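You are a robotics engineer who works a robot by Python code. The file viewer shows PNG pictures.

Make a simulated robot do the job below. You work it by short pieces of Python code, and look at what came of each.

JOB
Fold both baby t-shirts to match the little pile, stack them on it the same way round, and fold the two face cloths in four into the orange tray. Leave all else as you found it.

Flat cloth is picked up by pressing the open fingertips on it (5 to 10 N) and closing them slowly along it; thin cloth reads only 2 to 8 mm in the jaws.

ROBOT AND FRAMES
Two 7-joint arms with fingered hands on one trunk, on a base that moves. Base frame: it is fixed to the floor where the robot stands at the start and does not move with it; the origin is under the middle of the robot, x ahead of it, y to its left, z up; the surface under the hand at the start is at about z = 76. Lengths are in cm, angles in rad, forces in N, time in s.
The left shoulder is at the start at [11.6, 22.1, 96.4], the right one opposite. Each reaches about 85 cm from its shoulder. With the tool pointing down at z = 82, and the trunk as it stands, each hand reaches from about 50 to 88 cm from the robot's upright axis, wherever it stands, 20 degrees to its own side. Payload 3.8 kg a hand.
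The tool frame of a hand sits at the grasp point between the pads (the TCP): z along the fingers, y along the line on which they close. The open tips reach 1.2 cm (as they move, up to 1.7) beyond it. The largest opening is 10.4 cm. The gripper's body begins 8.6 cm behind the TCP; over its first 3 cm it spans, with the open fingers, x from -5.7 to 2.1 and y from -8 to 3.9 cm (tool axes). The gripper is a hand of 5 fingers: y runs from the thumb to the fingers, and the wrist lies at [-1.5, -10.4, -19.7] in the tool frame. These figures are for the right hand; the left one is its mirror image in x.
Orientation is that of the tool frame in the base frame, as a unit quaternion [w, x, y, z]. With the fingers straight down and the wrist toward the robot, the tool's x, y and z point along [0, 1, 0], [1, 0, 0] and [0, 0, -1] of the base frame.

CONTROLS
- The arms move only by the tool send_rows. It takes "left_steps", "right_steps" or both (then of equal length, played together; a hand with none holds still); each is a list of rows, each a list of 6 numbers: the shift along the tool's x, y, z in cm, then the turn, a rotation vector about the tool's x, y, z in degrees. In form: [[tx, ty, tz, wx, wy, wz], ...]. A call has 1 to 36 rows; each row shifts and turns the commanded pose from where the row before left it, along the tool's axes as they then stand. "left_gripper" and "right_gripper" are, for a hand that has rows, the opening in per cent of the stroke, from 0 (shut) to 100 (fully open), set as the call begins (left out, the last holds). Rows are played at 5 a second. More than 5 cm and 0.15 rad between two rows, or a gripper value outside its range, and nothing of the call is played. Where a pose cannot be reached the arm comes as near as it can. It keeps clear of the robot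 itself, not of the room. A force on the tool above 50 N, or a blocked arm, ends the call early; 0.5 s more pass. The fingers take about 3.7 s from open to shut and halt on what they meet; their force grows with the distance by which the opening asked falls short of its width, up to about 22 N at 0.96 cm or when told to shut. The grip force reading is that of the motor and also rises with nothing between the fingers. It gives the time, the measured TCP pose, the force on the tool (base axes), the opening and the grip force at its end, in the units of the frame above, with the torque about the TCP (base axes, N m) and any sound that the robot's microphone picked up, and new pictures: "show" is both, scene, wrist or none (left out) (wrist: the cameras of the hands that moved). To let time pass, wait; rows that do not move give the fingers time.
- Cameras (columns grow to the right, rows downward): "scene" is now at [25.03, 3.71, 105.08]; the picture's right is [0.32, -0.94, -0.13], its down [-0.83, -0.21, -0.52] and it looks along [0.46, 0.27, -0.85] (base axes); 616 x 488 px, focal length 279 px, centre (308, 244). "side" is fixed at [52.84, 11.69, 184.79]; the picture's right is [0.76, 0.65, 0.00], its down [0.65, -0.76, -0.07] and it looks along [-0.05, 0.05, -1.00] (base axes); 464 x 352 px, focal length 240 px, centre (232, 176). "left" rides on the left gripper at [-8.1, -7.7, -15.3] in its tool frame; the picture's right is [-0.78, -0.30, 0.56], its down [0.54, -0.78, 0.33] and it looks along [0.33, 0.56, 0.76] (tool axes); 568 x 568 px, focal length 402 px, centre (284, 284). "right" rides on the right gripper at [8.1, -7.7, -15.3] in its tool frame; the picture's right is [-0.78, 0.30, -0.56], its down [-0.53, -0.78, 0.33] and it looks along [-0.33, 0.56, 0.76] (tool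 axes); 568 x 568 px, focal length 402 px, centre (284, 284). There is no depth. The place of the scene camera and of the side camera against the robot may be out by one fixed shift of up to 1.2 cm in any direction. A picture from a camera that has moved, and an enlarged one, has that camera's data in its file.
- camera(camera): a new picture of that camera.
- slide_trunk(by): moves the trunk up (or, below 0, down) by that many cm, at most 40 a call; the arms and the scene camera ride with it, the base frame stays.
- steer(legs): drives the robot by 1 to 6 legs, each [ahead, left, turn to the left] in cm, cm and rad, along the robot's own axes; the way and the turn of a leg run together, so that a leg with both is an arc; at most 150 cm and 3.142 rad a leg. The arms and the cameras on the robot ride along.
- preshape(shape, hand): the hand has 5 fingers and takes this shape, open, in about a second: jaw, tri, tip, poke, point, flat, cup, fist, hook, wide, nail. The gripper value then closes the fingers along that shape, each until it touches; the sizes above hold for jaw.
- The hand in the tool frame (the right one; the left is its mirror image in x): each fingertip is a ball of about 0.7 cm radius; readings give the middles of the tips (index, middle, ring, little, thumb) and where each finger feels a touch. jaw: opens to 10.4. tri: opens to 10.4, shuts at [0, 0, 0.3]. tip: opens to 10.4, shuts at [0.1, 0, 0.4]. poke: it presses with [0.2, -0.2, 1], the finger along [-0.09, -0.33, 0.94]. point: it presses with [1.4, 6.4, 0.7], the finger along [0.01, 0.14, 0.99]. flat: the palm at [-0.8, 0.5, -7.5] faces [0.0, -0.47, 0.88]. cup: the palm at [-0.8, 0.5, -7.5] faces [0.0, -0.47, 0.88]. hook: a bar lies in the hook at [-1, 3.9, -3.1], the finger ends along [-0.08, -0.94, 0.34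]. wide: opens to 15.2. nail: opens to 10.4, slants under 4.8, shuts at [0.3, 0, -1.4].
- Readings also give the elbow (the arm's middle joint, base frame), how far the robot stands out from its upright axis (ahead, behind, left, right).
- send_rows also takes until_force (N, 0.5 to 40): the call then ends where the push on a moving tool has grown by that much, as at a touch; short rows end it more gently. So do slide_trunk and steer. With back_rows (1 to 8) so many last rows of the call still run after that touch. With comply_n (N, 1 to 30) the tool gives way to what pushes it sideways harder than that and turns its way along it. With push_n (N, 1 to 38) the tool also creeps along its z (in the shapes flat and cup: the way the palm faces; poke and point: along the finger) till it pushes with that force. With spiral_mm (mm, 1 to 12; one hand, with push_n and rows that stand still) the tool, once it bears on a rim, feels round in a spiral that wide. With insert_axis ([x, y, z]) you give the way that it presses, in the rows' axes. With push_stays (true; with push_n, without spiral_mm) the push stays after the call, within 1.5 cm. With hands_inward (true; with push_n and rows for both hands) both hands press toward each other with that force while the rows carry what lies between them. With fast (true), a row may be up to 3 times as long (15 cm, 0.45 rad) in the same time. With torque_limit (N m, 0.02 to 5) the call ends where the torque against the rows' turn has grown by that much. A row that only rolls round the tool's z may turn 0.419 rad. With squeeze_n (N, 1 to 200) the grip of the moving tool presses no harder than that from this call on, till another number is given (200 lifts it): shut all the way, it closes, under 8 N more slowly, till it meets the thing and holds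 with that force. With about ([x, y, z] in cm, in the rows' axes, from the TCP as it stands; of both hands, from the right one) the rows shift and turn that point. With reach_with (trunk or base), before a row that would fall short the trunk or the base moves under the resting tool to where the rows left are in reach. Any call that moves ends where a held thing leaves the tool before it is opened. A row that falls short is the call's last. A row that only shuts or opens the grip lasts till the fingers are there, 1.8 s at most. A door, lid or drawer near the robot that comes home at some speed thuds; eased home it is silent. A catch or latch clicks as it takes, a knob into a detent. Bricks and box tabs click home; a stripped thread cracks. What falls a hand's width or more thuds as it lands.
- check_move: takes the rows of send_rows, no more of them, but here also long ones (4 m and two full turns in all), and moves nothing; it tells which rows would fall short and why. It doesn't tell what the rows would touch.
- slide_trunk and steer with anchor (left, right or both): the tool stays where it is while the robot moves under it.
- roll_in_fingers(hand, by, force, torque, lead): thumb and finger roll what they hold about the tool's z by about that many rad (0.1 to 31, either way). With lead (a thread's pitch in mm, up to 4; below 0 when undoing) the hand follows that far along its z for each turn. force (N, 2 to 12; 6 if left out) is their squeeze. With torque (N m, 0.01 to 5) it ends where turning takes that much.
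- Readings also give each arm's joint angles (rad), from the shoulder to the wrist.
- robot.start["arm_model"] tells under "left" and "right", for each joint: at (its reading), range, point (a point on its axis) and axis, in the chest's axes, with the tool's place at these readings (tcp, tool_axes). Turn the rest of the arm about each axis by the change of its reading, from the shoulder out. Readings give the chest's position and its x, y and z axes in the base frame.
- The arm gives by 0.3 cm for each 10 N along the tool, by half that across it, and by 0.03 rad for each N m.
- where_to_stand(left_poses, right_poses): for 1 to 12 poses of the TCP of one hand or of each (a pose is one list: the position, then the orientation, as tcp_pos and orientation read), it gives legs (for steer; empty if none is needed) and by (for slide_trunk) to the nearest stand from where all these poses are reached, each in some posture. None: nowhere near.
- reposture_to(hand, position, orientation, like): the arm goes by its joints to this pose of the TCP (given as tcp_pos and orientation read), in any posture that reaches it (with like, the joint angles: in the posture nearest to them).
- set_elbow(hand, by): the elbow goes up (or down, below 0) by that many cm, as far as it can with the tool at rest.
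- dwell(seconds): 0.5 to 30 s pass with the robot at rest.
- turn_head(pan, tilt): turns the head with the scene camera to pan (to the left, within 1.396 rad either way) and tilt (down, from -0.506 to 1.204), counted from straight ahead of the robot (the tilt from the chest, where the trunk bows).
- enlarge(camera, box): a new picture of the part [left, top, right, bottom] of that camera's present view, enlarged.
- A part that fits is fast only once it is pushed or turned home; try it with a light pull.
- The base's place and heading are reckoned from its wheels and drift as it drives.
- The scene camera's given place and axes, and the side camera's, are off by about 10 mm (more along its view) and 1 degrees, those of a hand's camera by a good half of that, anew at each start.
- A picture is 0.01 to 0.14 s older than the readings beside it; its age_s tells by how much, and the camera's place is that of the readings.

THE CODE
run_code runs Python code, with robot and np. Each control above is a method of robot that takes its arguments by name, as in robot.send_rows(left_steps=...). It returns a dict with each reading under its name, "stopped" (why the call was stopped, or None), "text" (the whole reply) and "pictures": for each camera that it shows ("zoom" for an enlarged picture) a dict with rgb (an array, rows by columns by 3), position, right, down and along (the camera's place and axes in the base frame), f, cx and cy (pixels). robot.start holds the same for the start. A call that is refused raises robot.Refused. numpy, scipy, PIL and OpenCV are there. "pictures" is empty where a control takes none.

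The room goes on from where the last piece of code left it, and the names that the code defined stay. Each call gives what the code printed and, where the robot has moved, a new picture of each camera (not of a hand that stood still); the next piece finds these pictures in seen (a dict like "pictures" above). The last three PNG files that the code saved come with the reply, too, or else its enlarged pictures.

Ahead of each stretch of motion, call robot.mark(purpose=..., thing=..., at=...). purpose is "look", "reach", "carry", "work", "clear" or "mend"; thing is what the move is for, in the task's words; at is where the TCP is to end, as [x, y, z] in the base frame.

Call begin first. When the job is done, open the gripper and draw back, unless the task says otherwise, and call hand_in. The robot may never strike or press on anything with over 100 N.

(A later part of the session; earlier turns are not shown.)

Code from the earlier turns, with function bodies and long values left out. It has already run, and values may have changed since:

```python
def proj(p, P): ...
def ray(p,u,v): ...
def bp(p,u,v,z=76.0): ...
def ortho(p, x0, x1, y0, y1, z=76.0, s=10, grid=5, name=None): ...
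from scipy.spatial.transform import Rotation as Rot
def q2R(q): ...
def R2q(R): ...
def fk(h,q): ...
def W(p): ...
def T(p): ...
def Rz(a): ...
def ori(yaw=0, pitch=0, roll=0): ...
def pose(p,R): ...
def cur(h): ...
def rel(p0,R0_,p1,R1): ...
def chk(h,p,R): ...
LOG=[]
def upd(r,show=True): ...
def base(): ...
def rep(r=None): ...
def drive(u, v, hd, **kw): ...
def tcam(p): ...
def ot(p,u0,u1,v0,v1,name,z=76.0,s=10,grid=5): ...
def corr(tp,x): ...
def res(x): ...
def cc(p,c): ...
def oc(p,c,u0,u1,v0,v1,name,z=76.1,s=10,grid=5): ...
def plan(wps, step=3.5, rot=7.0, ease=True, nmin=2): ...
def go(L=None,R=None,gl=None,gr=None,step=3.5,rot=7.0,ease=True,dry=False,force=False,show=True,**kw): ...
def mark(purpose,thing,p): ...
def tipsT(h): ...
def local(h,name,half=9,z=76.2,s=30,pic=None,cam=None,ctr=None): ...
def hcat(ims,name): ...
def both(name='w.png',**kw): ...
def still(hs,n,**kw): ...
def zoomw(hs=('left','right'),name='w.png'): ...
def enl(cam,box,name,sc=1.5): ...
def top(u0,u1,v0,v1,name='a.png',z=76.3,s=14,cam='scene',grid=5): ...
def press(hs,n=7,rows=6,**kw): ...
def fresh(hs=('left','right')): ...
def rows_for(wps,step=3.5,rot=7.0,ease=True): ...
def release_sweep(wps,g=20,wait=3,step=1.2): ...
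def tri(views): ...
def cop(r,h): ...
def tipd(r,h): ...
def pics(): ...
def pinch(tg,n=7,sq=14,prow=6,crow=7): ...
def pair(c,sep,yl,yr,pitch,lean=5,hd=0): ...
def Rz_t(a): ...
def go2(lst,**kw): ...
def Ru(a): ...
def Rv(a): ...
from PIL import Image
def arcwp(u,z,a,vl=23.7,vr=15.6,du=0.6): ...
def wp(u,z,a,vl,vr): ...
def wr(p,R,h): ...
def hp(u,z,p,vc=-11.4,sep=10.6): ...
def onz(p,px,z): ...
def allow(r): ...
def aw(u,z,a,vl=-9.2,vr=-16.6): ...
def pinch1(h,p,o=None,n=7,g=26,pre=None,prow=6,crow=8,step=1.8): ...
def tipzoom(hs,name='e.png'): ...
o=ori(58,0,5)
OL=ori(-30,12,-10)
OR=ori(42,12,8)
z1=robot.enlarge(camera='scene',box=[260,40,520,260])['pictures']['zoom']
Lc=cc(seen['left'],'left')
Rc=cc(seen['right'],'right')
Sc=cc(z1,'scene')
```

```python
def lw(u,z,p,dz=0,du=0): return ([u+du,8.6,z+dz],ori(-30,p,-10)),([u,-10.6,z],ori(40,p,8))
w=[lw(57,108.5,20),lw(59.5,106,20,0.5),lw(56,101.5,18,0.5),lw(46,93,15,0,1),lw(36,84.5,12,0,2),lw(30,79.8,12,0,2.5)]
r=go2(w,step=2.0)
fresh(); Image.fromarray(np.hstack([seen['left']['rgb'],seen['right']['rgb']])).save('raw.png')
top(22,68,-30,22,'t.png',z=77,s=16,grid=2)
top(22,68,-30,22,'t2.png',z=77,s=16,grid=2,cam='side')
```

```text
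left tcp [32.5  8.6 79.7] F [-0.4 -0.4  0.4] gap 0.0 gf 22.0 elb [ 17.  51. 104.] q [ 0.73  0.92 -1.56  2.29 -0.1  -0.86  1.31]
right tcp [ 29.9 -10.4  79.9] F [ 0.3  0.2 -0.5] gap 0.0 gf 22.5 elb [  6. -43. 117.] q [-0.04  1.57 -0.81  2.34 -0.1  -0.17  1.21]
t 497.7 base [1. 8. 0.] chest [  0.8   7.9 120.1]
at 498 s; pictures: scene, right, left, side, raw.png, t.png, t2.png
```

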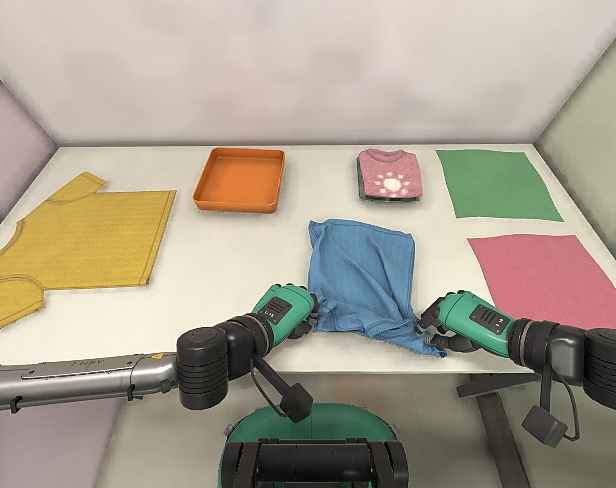

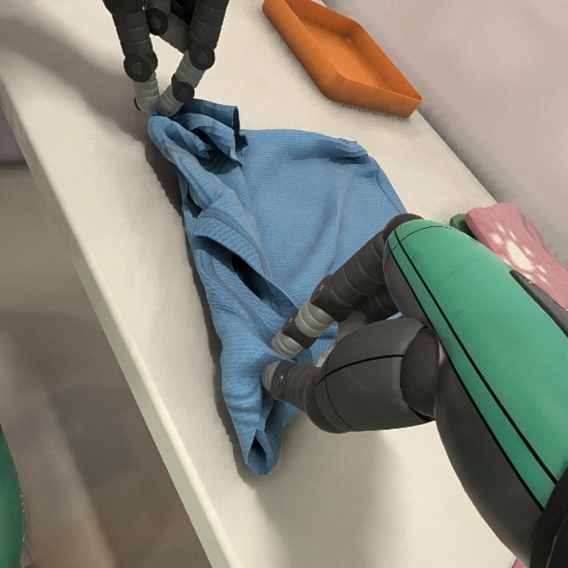

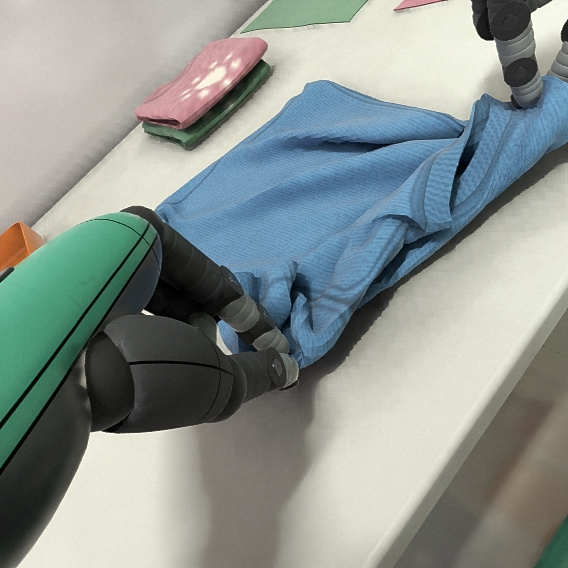

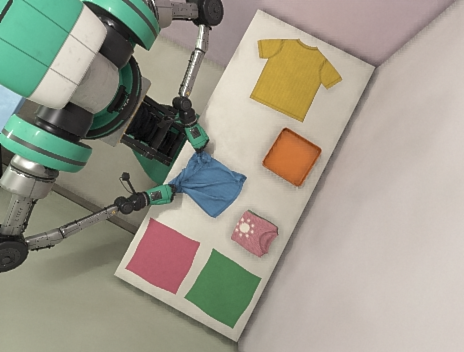

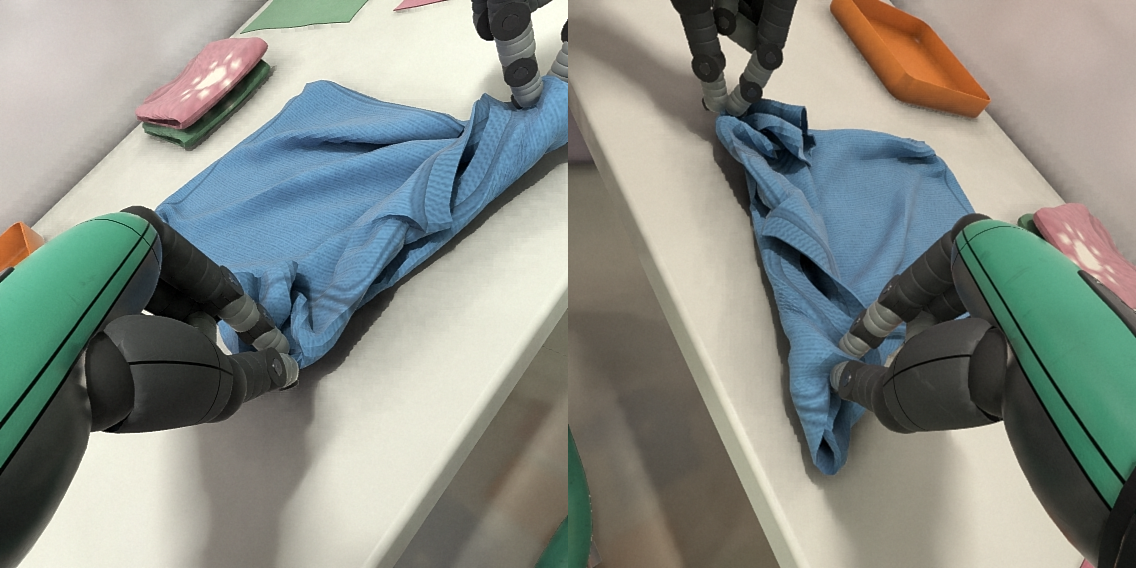

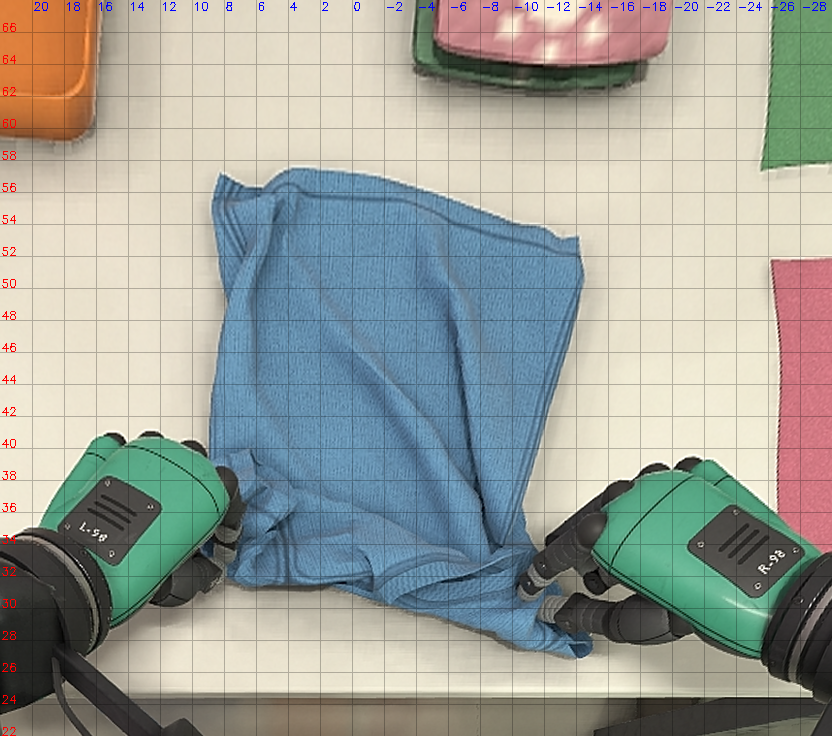

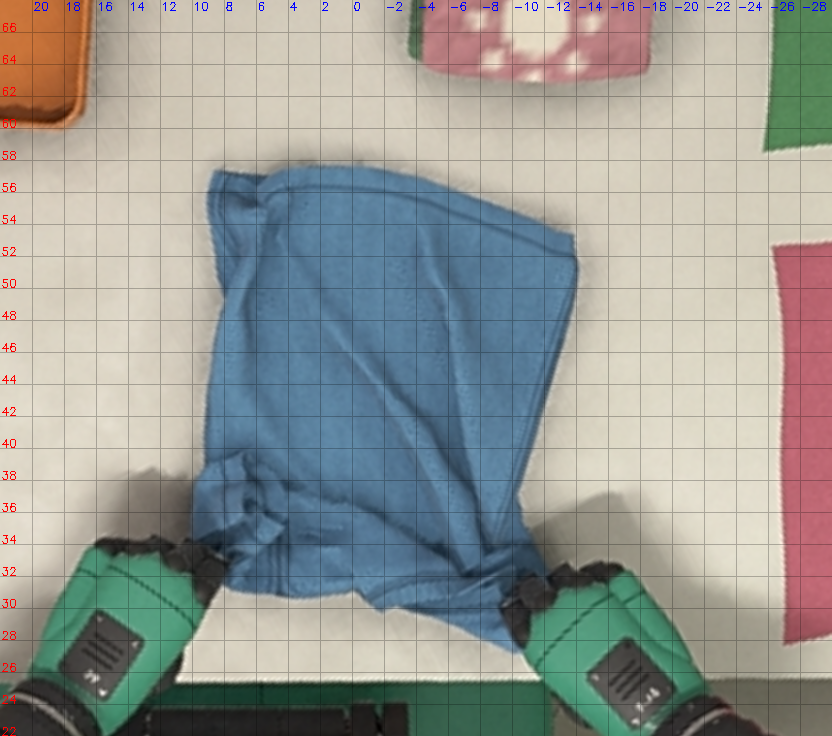

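```python
r=release_sweep({'left':[([31.5,10.5,80],ori(-30,10,-10)),([34,14,85],ori(-30,6,-8)),([42,15,89],ori(-28,4,-6))],'right':[([29,-12,80.5],ori(40,10,8)),([31,-17,85],ori(38,6,6)),([40,-19,89],ori(32,4,6))]},g=26,wait=4,step=2.0)
fresh(); Image.fromarray(np.hstack([seen['left']['rgb'],seen['right']['rgb']])).save('raw.png')
top(22,64,-24,18,'t.png',z=77,s=22,grid=2)
```

```text
left tcp [42.1 15.  89. ] F [-0.1 -0.7  0.6] gap 2.92 gf 0.0 elb [ 20.  54. 111.] q [ 1.13  1.03 -1.43  2.27  0.67 -0.93  0.96]
right tcp [ 40.  -19.1  89. ] F [ 0.5 -0.  -0.4] gap 2.81 gf 0.1 elb [ 13. -39. 132.] q [-0.3   2.12 -0.26  2.22  0.03  0.02  1.74]
t 502.2 base [1. 8. 0.] chest [  0.8   7.9 120. ]
at 502 s; pictures: scene, right, left, side, raw.png, t.png
```

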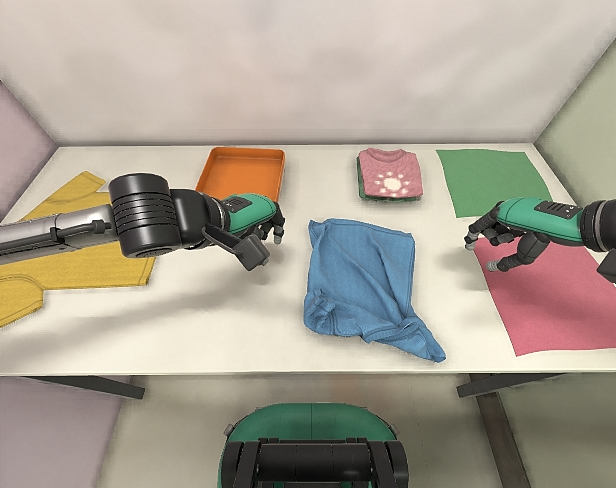

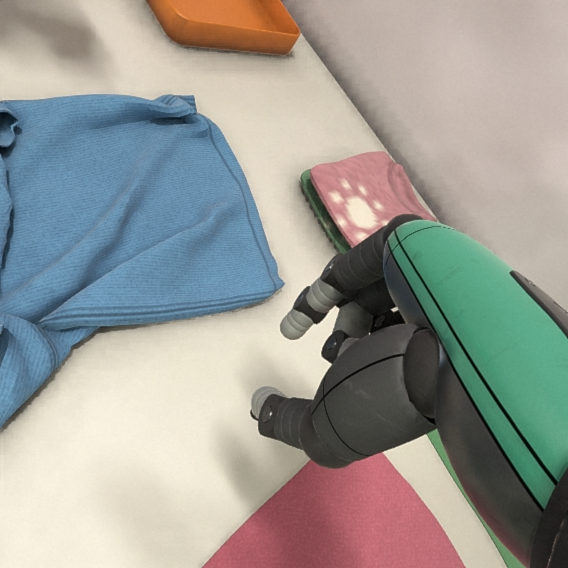

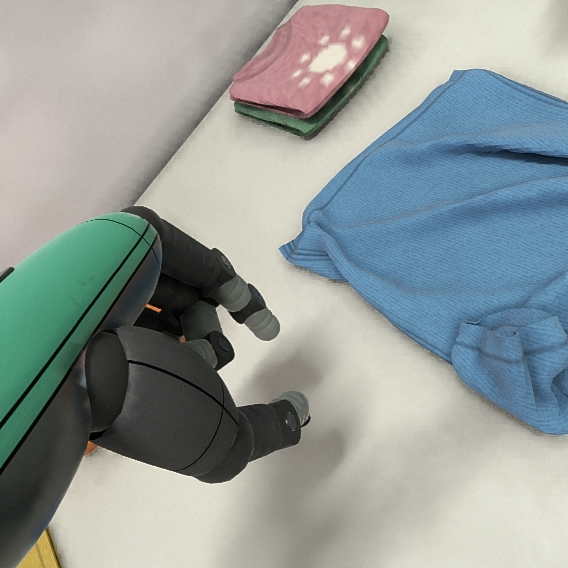

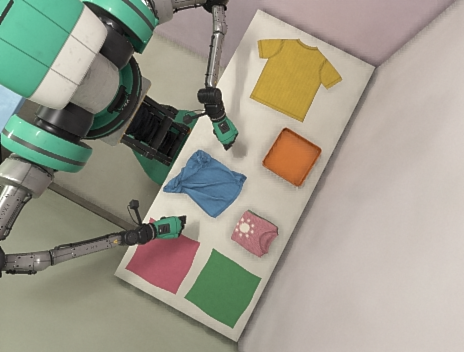

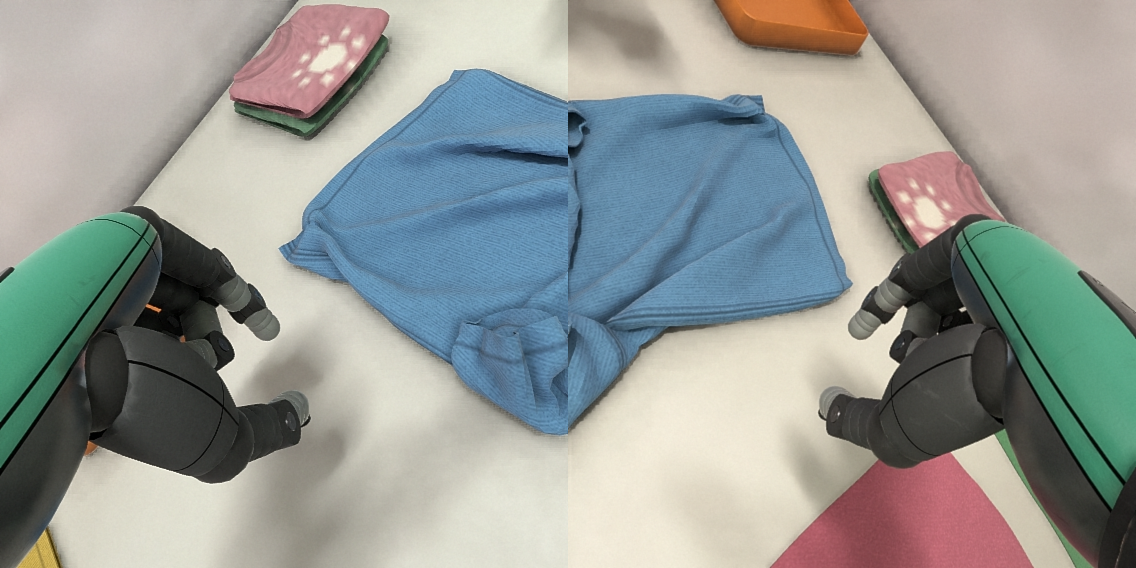

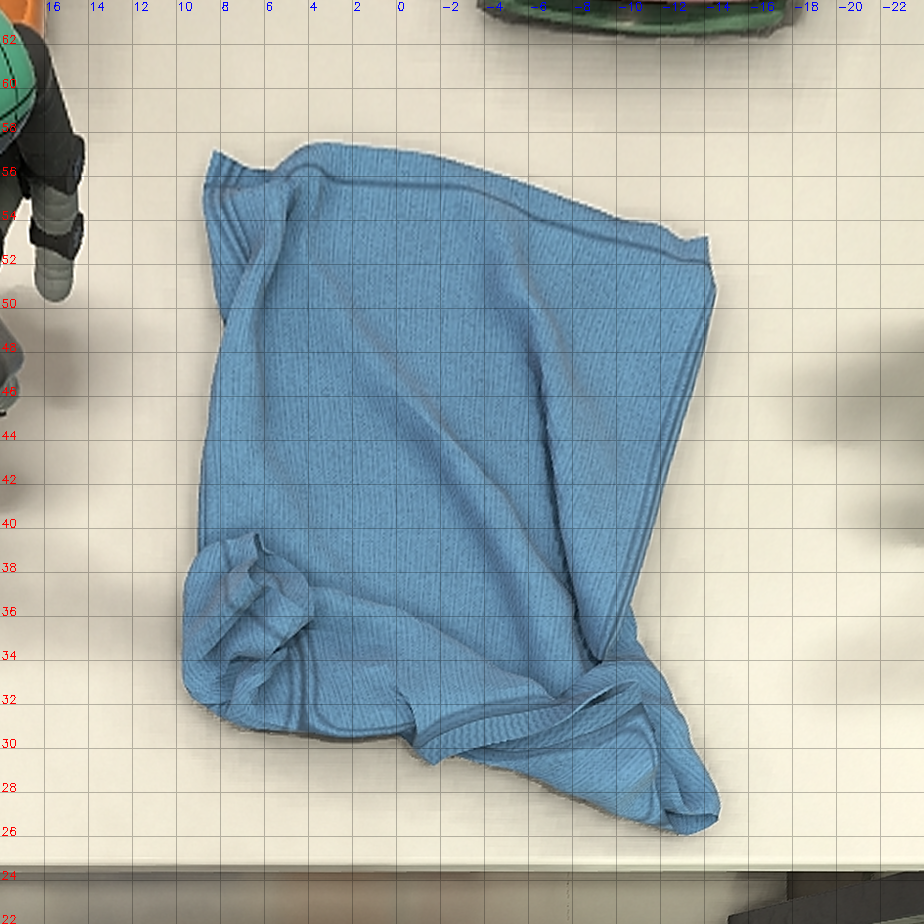

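```python
a=robot.enlarge(camera='scene',box=[385,305,455,370])['pictures']['zoom']
b=robot.enlarge(camera='scene',box=[295,280,365,345])['pictures']['zoom']
hcat([Image.fromarray(b['rgb']),Image.fromarray(a['rgb'])],'e.png')
c=robot.enlarge(camera='left',box=[430,295,568,445])['pictures']['zoom']
d=robot.enlarge(camera='left',box=[265,185,375,295])['pictures']['zoom']
e=robot.enlarge(camera='right',box=[0,290,140,430])['pictures']['zoom']
hcat([Image.fromarray(x['rgb']) for x in (c,d,e)],'e2.png')
top(22,44,-18,4,'t2.png',z=77.5,s=36,grid=2,cam='side')
```

```text
at 502 s; pictures: e.png, e2.png, t2.png
```

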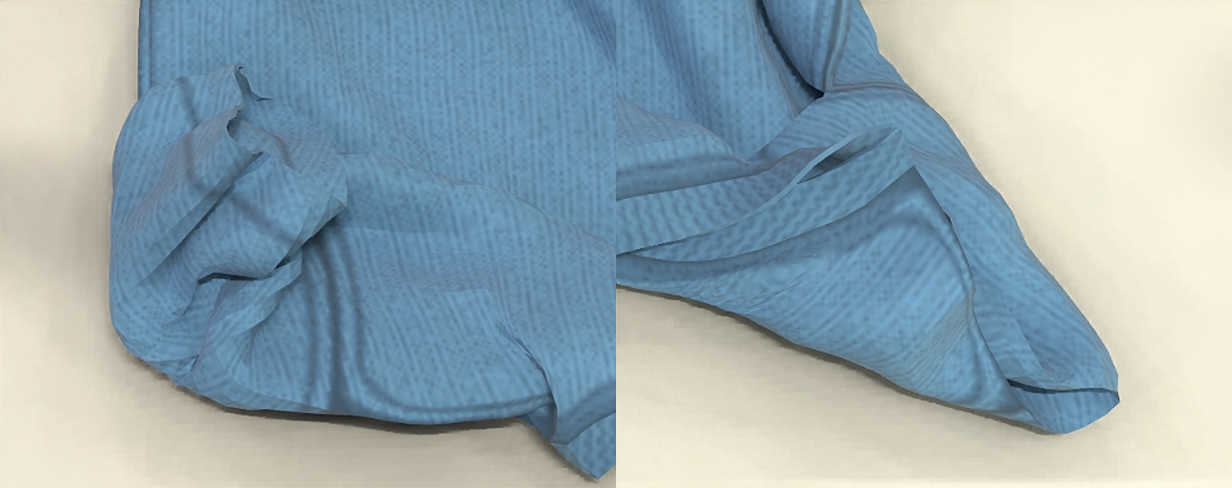

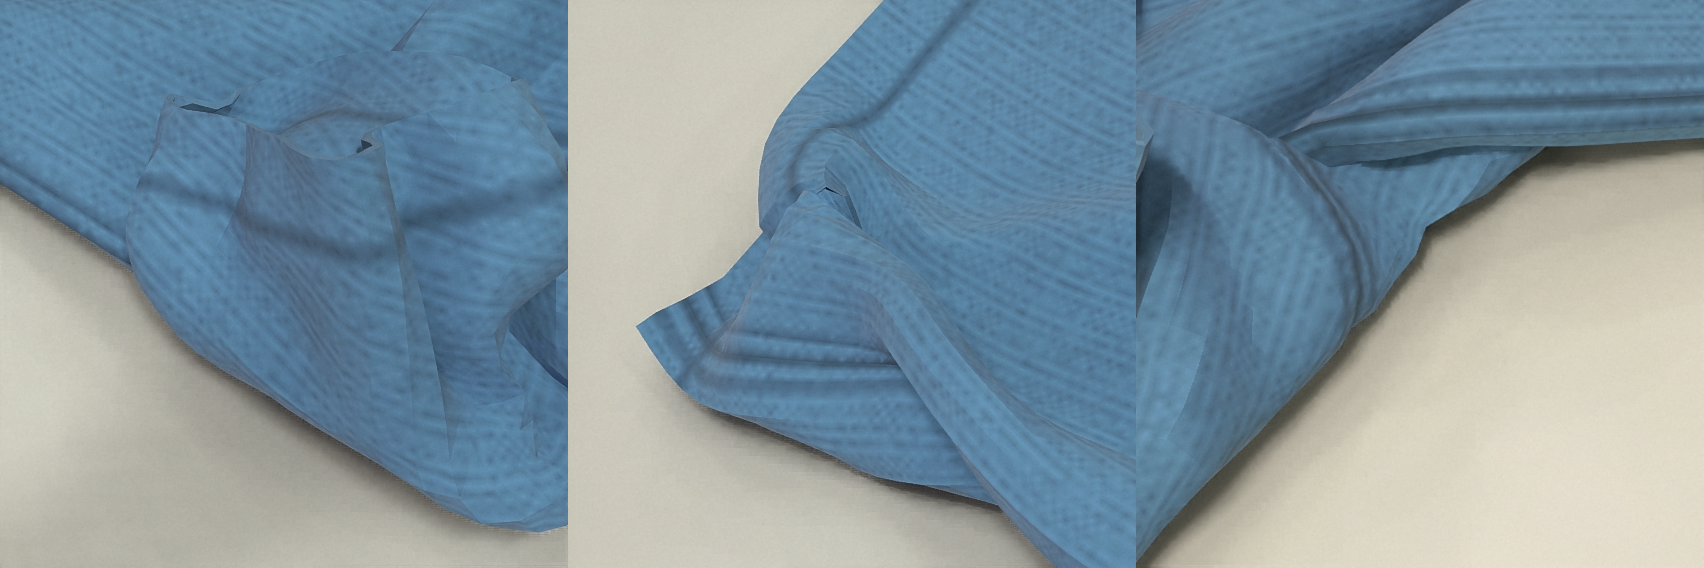

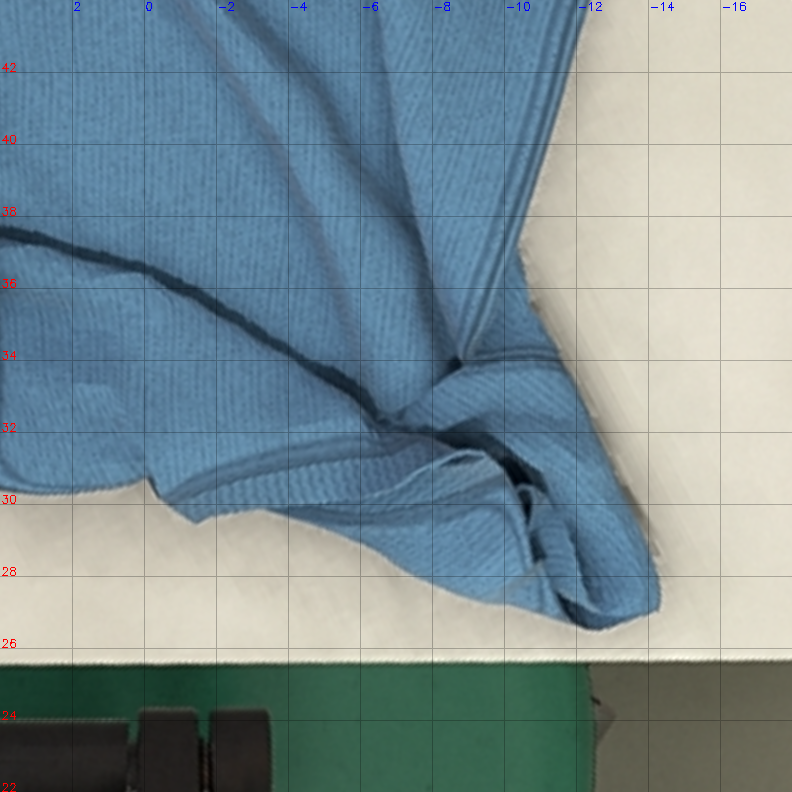

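```python
mark('mend','blue t-shirt',[53,-2,77.5])
OL=ori(-6,0,-6); OR=ori(30,0,5)
r=go(L=[([50,10,86],ori(-15,2,-6)),([54.2,7.3,81],OL)],R=[([48,-14,86],OR),([51.3,-11.2,81],OR)],gl=21,gr=22,step=2.5)
if r:
    fresh(); both(z=76.6,half=6,s=40); print(allow(r)); print(tipsT('left').round(1)[[0,4]],tipsT('right').round(1)[[0,4]])
```

```text
left tcp [54.1  7.2 80.9] F [-0.3 -0.8  0.5] gap 2.02 gf 0.0 elb [ 28.  40. 106.] q [ 1.11  0.46 -1.46  1.6   0.51 -1.08  1.25]
right tcp [ 51.4 -11.2  81.1] F [ 0.4 -0.2 -0.6] gap 2.14 gf 0.1 elb [ 27. -32. 126.] q [-1.09  2.46  0.4   1.77  0.2  -0.09  1.87]
t 504.5 base [1. 8. 0.] chest [  0.8   7.9 120.1]
['left : [2.094, -1.92]', 'right : [0.873, -0.698]']
[[55.7  6.8 80.6]
 [52.2  7.4 80.7]] [[ 53.  -10.2  80.7]
 [ 49.6 -12.1  80.8]]
at 504 s; pictures: scene, right, left, side, w.png
```

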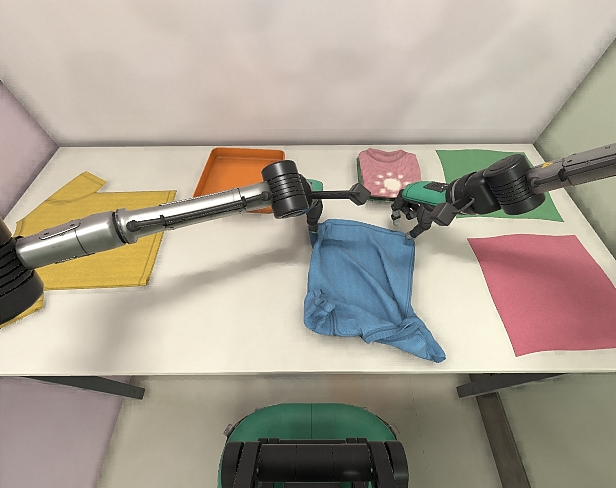

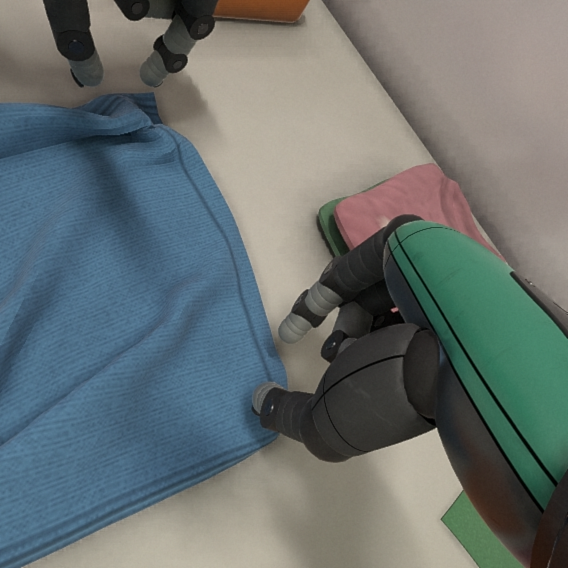

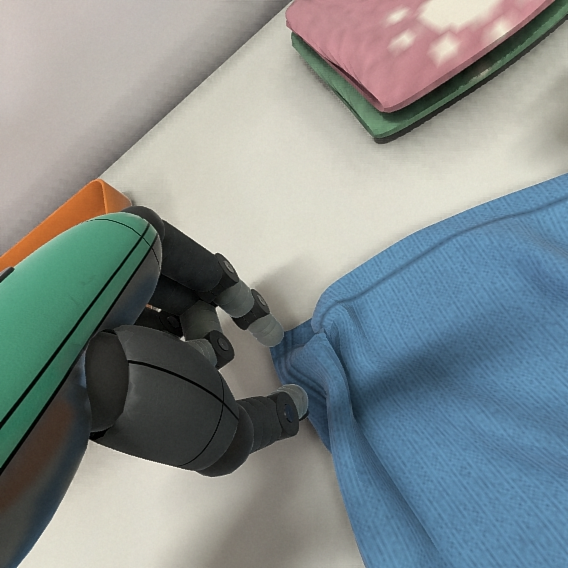

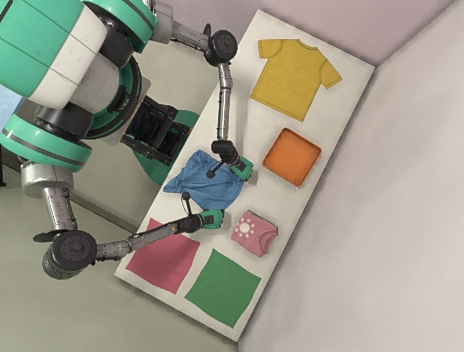

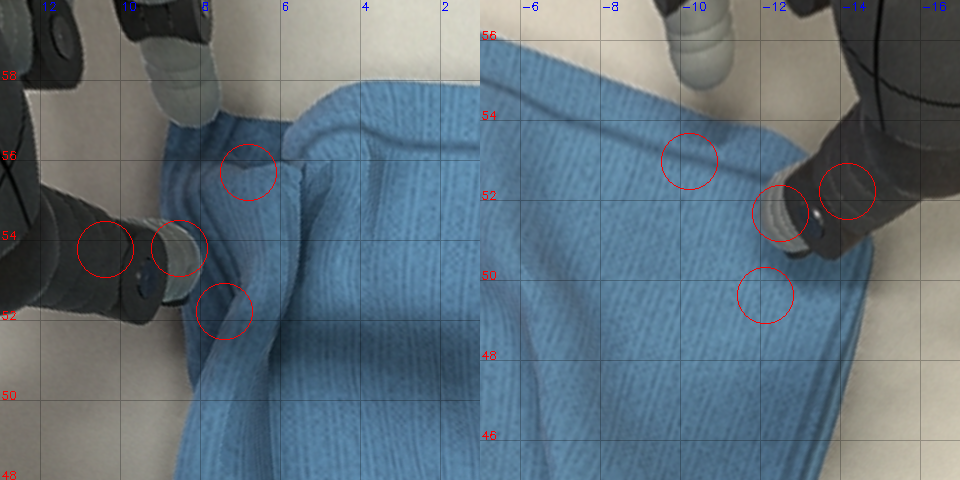

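```python
r=upd(robot.set_elbow(hand='right',by=-17))
```

```text
left tcp [54.1  7.2 81. ] F [ 0.  -0.4  0.4] gap 2.02 gf 0.0 elb [ 28.  40. 106.] q [ 1.12  0.46 -1.45  1.61  0.51 -1.09  1.25]
right tcp [ 51.3 -11.2  81.1] F [ 0.2  0.2 -0.5] gap 2.14 gf 0.0 elb [ 27. -33. 125.] q [-1.11  2.4   0.48  1.78  0.74 -0.12  1.27]
t 505.7 base [1. 8. 0.] chest [  0.9   7.9 119.8]
at 506 s; pictures: scene, side
```

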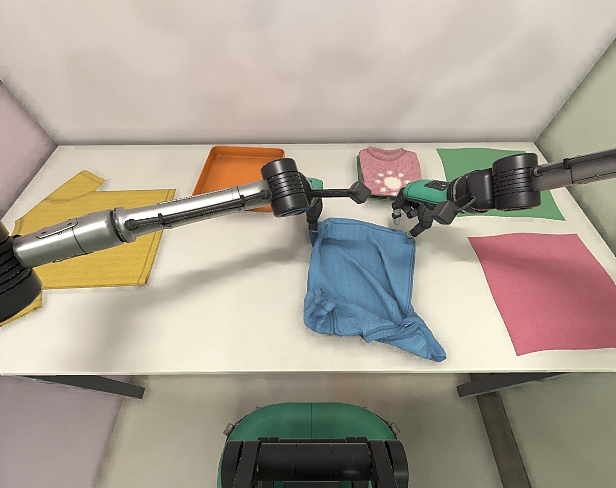

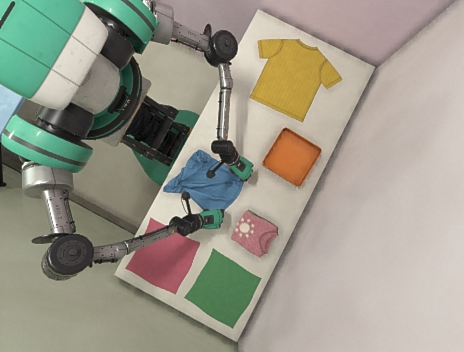

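```python
go(R=[([50,-14,95],ori(30,5,5)),([45,-22,112],ori(30,12,5)),([40,-23,108],ori(30,12,5)),([55,-23,92],ori(28,16,5)),([68,-19,85],ori(24,18,10))],dry=True,step=4)
am=robot.start['arm_model']['right']; print([ (np.round(j['range'],2)) for j in am['joints']] if 'joints' in am else am)
```

```text
CHECK 22 right hand would fall short: row 21, 22 (row 21: joint 1, 2 at its end (1 is at the shoulder); short by 1.8 cm and 0.017 rad; another posture of the arm reaches the last pose; with reach_with the robot looks for a place from which the rows are in reach)
right fingertips at the last pose, as now bent (base frame): [[72.0, -2.5, 85.3], [70.1, -6.1, 89.2], [70.7, -7.8, 89.6], [71.3, -9.0, 90.0], [69.1, -4.7, 84.2]]
{'at': [2.02249, 0.77109, -1.15052, 1.90328, 1.18316, -1.69471, 1.01892], 'range': [[-1.15192, 2.96706], [-0.40143, 2.56563], [-2.56563, 2.56563], [0.03491, 2.51327], [-2.86234, 2.86234], [-2.00713, 2.00713], [-3.00197, 3.00197]], 'point': [[3.96, -15.21, 0.01], [3.96, -22.12, 0.01], [9.61, -28.22, 2.76], [23.96, -40.53, 11.07], [27.85, -32.97, 17.89], [31.46, -14.09, 29.21], [36.18, -14.1, 26.39]], 'axis': [[0.0, -1.0, -0.0001], [0.4368, 0.0001, -0.8995], [0.6451, -0.6969, 0.3132], [-0.6546, -0.2926, 0.697], [0.1619, 0.8464, 0.5074], [0.4361, -0.5226, 0.7326], [0.8584, -0.0028, -0.513]], 'slides': [False, False, False, False, False, False, False], 'tcp': [48.57, -12.66, 14.87], 'tool_axes': [[0.0014, 1.0, -0.0031], [0.9263, -0.0001, 0.3768], [0.3768, -0.0034, -0.9263]]}
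at 506 s; pictures: scene, side
```

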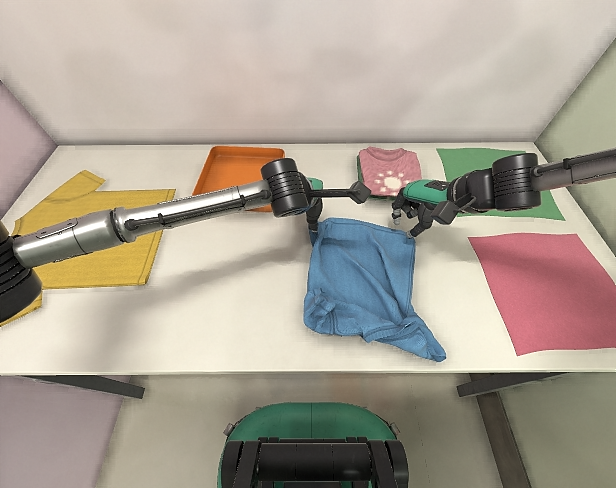

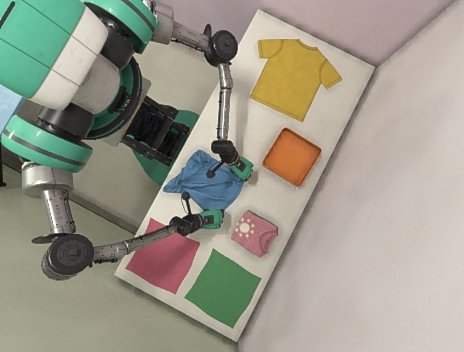

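```python
from scipy.optimize import least_squares
def FK(h,q,r=None):
    r=r or LOG[-1]; am=robot.start['arm_model'][h]
    Tm=np.eye(4); pts=[]
    for p,a,q0,qi in zip(am['point'],am['axis'],am['at'],q):
        p=np.array(p); pts.append((Tm@np.r_[p,1])[:3])
        Rj=Rot.from_rotvec(np.array(a)/np.linalg.norm(a)*(qi-q0)).as_matrix(); J=np.eye(4); J[:3,:3]=Rj; J[:3,3]=p-Rj@p; Tm=Tm@J
    tcp=(Tm@np.r_[am['tcp'],1])[:3]; Rt=Tm[:3,:3]@np.array(am['tool_axes']).T
    C=np.array(r['chest axes']).T; c0=np.array(r['chest position'])
    return T(c0+C@tcp),C@Rt,[T(c0+C@p) for p in pts]
def IK(h,p,R,like,w=0.05):
    am=robot.start['arm_model'][h]; lo,hi=np.array(am['range']).T
    def f(q):
        t,Rt,_=FK(h,q); return np.r_[t-np.array(p),20*Rot.from_matrix(Rt@R.T).as_rotvec(),w*(q-np.array(like))]
    s=least_squares(f,np.clip(like,lo+1e-3,hi-1e-3),bounds=(lo,hi)); return s.x,np.linalg.norm(s.fun[:6])
q0=np.array(LOG[-1]['right_joint angles']); print(FK('right',q0)[0].round(1),FK('right',q0)[2][3].round(1))
qa,e=IK('right',[51.3,-11.5,88],OR,q0); qb,e2=IK('right',[51.3,-11.5,88],OR,[1.1,0.6,-1.2,1.6,1.1,-0.9,0.4]); print(qa.round(2),qb.round(2),e,e2)
for s in np.linspace(0,1,9):
    t,_,pts=FK('right',qa+(qb-qa)*s); print(t.round(0),'elbow',pts[3].round(0))
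```

```text
[ 51.2 -11.2  81.1] [ 26.6 -33.1 125.1]
[-0.79  2.54  0.25  1.89  0.85 -0.01  1.37] [ 1.03  1.11 -1.17  1.89  1.18 -0.84  0.27] 0.00018263241561165632 0.0001020636763435515
[ 51. -11.  88.] elbow [ 26. -30. 133.]
[ 54. -24.  93.] elbow [ 20. -35. 134.]
[ 54. -33.  95.] elbow [ 14. -38. 133.]
[ 51. -39.  95.] elbow [ 10. -41. 130.]
[ 49. -40.  92.] elbow [  7. -43. 126.]
[ 49. -37.  89.] elbow [  7. -43. 121.]
[ 50. -30.  87.] elbow [  9. -43. 116.]
[ 51. -21.  87.] elbow [ 13. -42. 113.]
[ 51. -11.  88.] elbow [ 18. -39. 111.]
at 506 s; pictures: none, as the robot has not moved
```

```python
def quat(R): 
    x,y,z,w=Rot.from_matrix(R).as_quat(); return [float(w),float(x),float(y),float(z)]
r=go(R=[([51.3,-11.5,88],OR)],step=3,show=False)
try:
    r=upd(robot.reposture_to(hand='right',position=[float(x) for x in W([51.3,-11.5,87])],orientation=quat(OR),like=[float(x) for x in qb]))
except robot.Refused as e: print('refused',e)
```

```text
left tcp [54.1  7.2 80.9] F [ 0.1 -0.5  0.5] gap 2.02 gf 0.3 elb [ 28.  40. 106.] q [ 1.12  0.46 -1.46  1.61  0.51 -1.08  1.25]
right tcp [ 51.3 -11.5  86.9] F [ 0.3 -0.2 -0.4] gap 2.14 gf 0.0 elb [ 18. -39. 111.] q [ 0.98  1.1  -1.14  1.87  1.17 -0.83  0.26]
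t 510.5 base [1. 8. 0.] chest [  0.9   7.9 119.9]
at 510 s; pictures: scene, right, side
```

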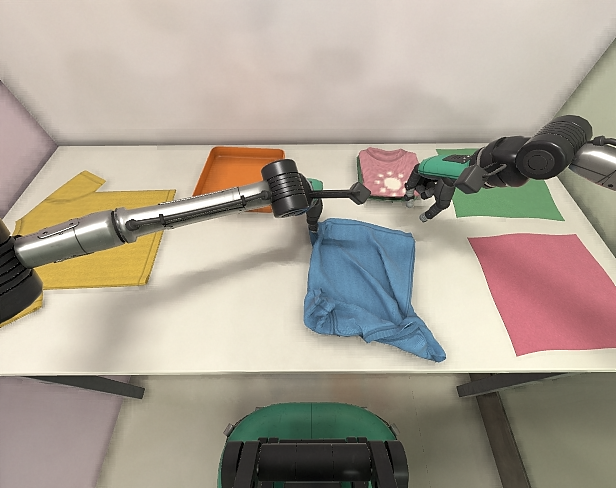

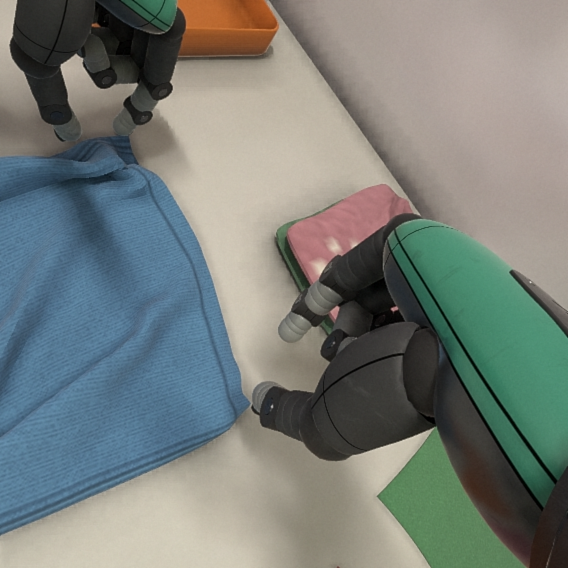

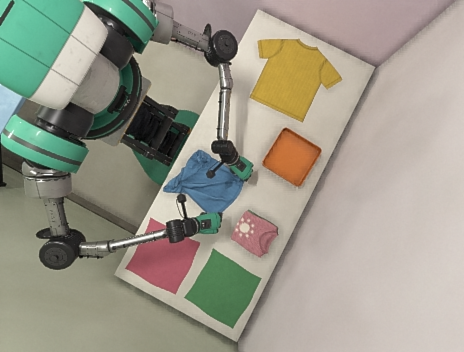

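```python
def pinch2(tg,n=7,prow=6,crow=8,step=1.8):
    kw={('L' if h=='left' else 'R'):w for h,w in tg.items()}
    r=go(**kw,step=step,show=False)
    if r is None: return None
    hs=list(tg); a=allow(r); print(a)
    r=press(hs,n,prow)
    for _ in range(2):
        if min(r[h+'_ft_force'][2] for h in hs)<n*0.6: r=press(hs,n,3)
    for h in hs: print(h,'pressed',cur(h)[0].round(1),[float(x) for x in cop(r,h)],r[h+'_finger_gap'])
    r=still(hs,crow,push_n=n,**{h+'_gripper':0 for h in hs})
    for h in hs: print(h,'shut d',tipd(r,h),'gap',r[h+'_finger_gap'],'gf',r[h+'_grasp_force'],cur(h)[0].round(1),r['t'])
    return r
OL=ori(3,0,-5)
r=pinch2({'left':[([54.5,7.6,80],OL),([54.5,7.6,77.9],OL)],'right':[([51.4,-11.5,81],OR),([51.4,-11.5,77.9],OR)]})
tipzoom(['left','right'])
```

```text
['left : [0.873, -1.571]', 'right : [3.142, -2.618]']
left pressed [54.6  7.5 77.5] [1.9, -1.0, 7.4] 2.3
right pressed [ 51.4 -11.4  77.2] [-0.1, -1.2, 7.4] 2.18
left shut d [1.23 6.37] gap 0.0 gf 21.9 [54.6  7.5 77.6] 517.9
right shut d [0.87 6.22] gap 0.0 gf 22.2 [ 51.3 -11.3  77.2] 517.9
at 518 s; pictures: scene, right, left, side, e.png
```

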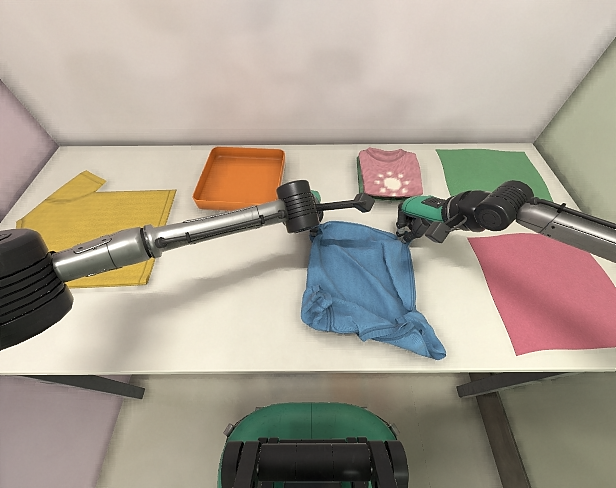

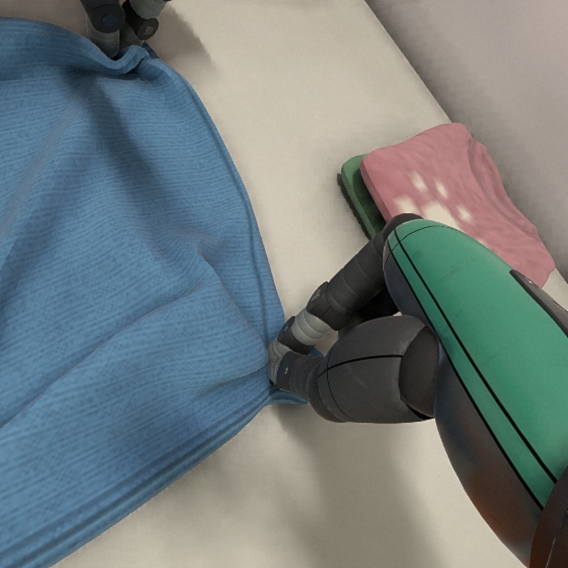

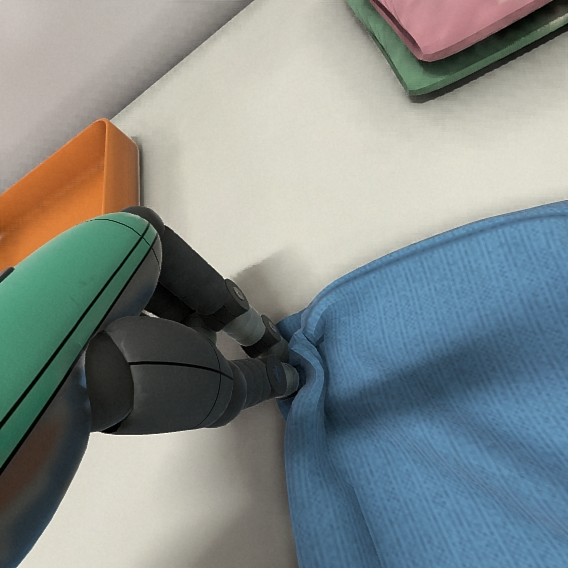

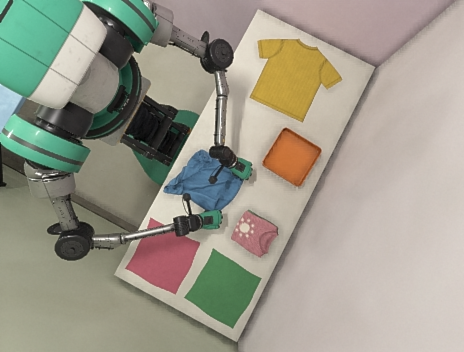

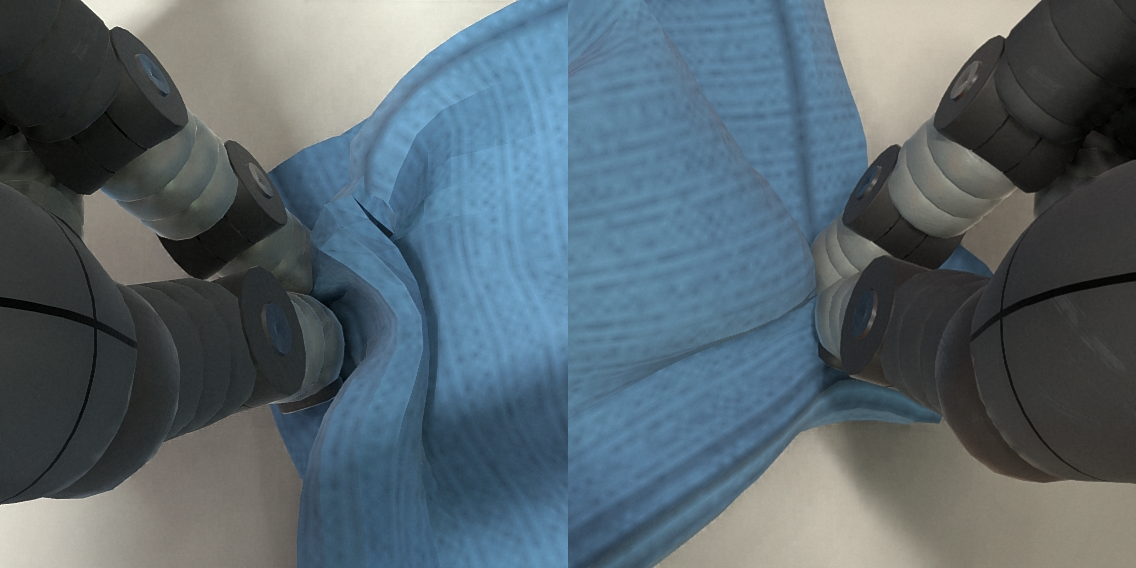

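```python
r=go(L=[([54.3,7.6,80.5],OL),([53,7.8,85],ori(-5,3,-6))],R=[([51.4,-11.6,80.5],OR),([51.6,-13,85],ori(27,3,6))],step=1.4)
fresh(); Image.fromarray(np.hstack([seen['left']['rgb'],seen['right']['rgb']])).save('raw.png')
```

```text
left tcp [53.   7.8 84.5] F [-0.  -0.5  0. ] gap 0.0 gf 22.3 elb [ 28.  42. 106.] q [ 1.12  0.52 -1.42  1.75  0.47 -1.18  1.29]
right tcp [ 51.7 -13.1  84.7] F [ 0.2  0.1 -0.4] gap 0.0 gf 2.7 elb [ 16. -39. 110.] q [ 0.88  1.12 -1.11  1.84  1.12 -0.7   0.27]
t 520.0 base [1. 8. 0.] chest [  0.8   7.9 120. ]
at 520 s; pictures: scene, right, left, side, raw.png
```

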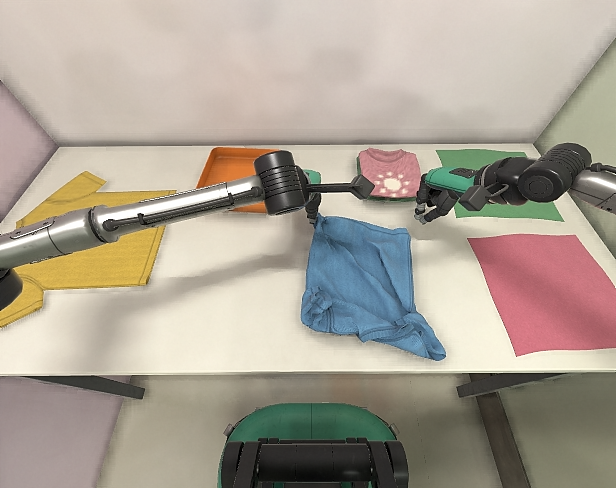

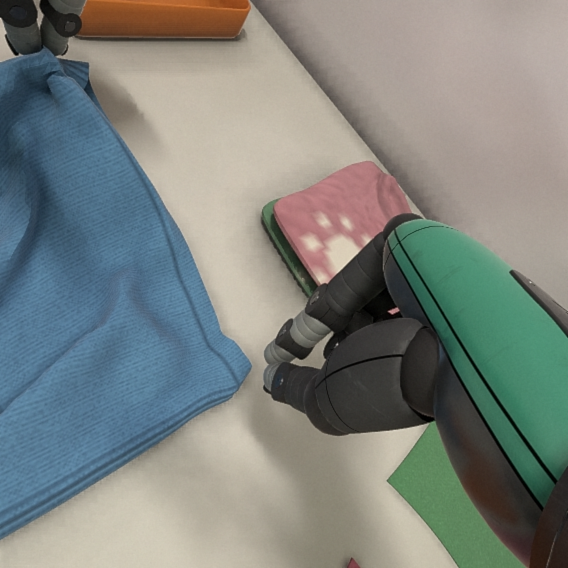

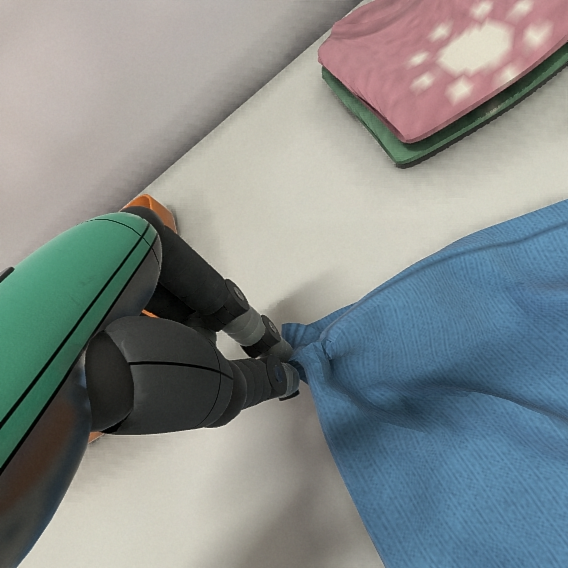

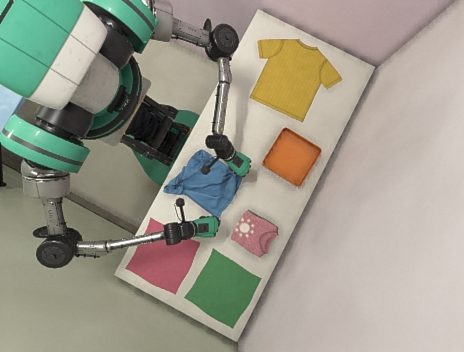

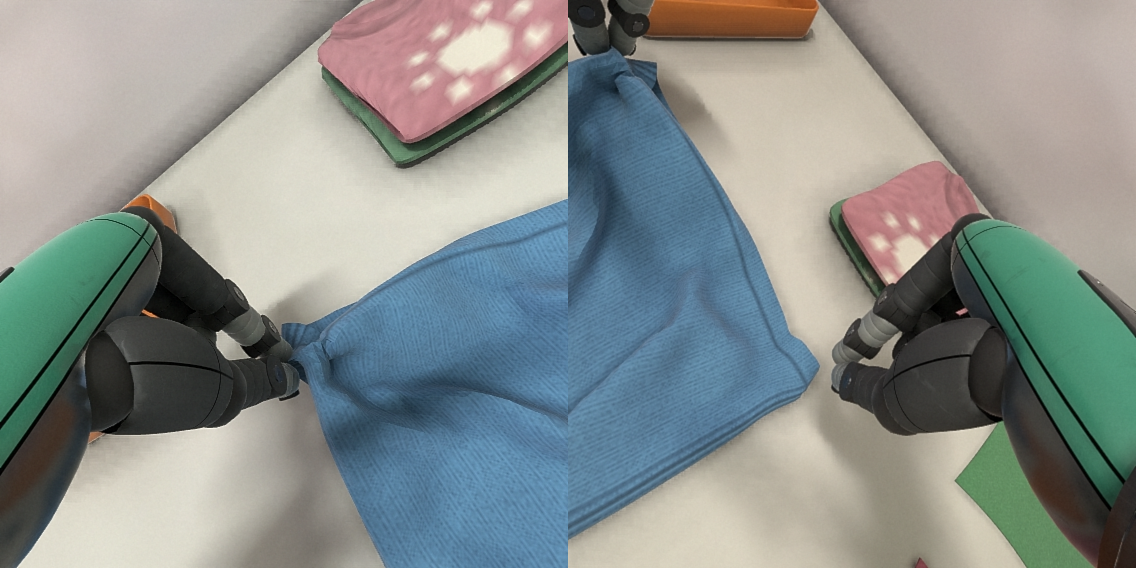

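```python
local('right','w.png',z=76.5,half=7,s=40,ctr=[51,-10,0])
top(40,62,-20,2,'t.png',z=76.5,s=28,grid=2)
```

```text
at 522 s; pictures: w.png, t.png
```

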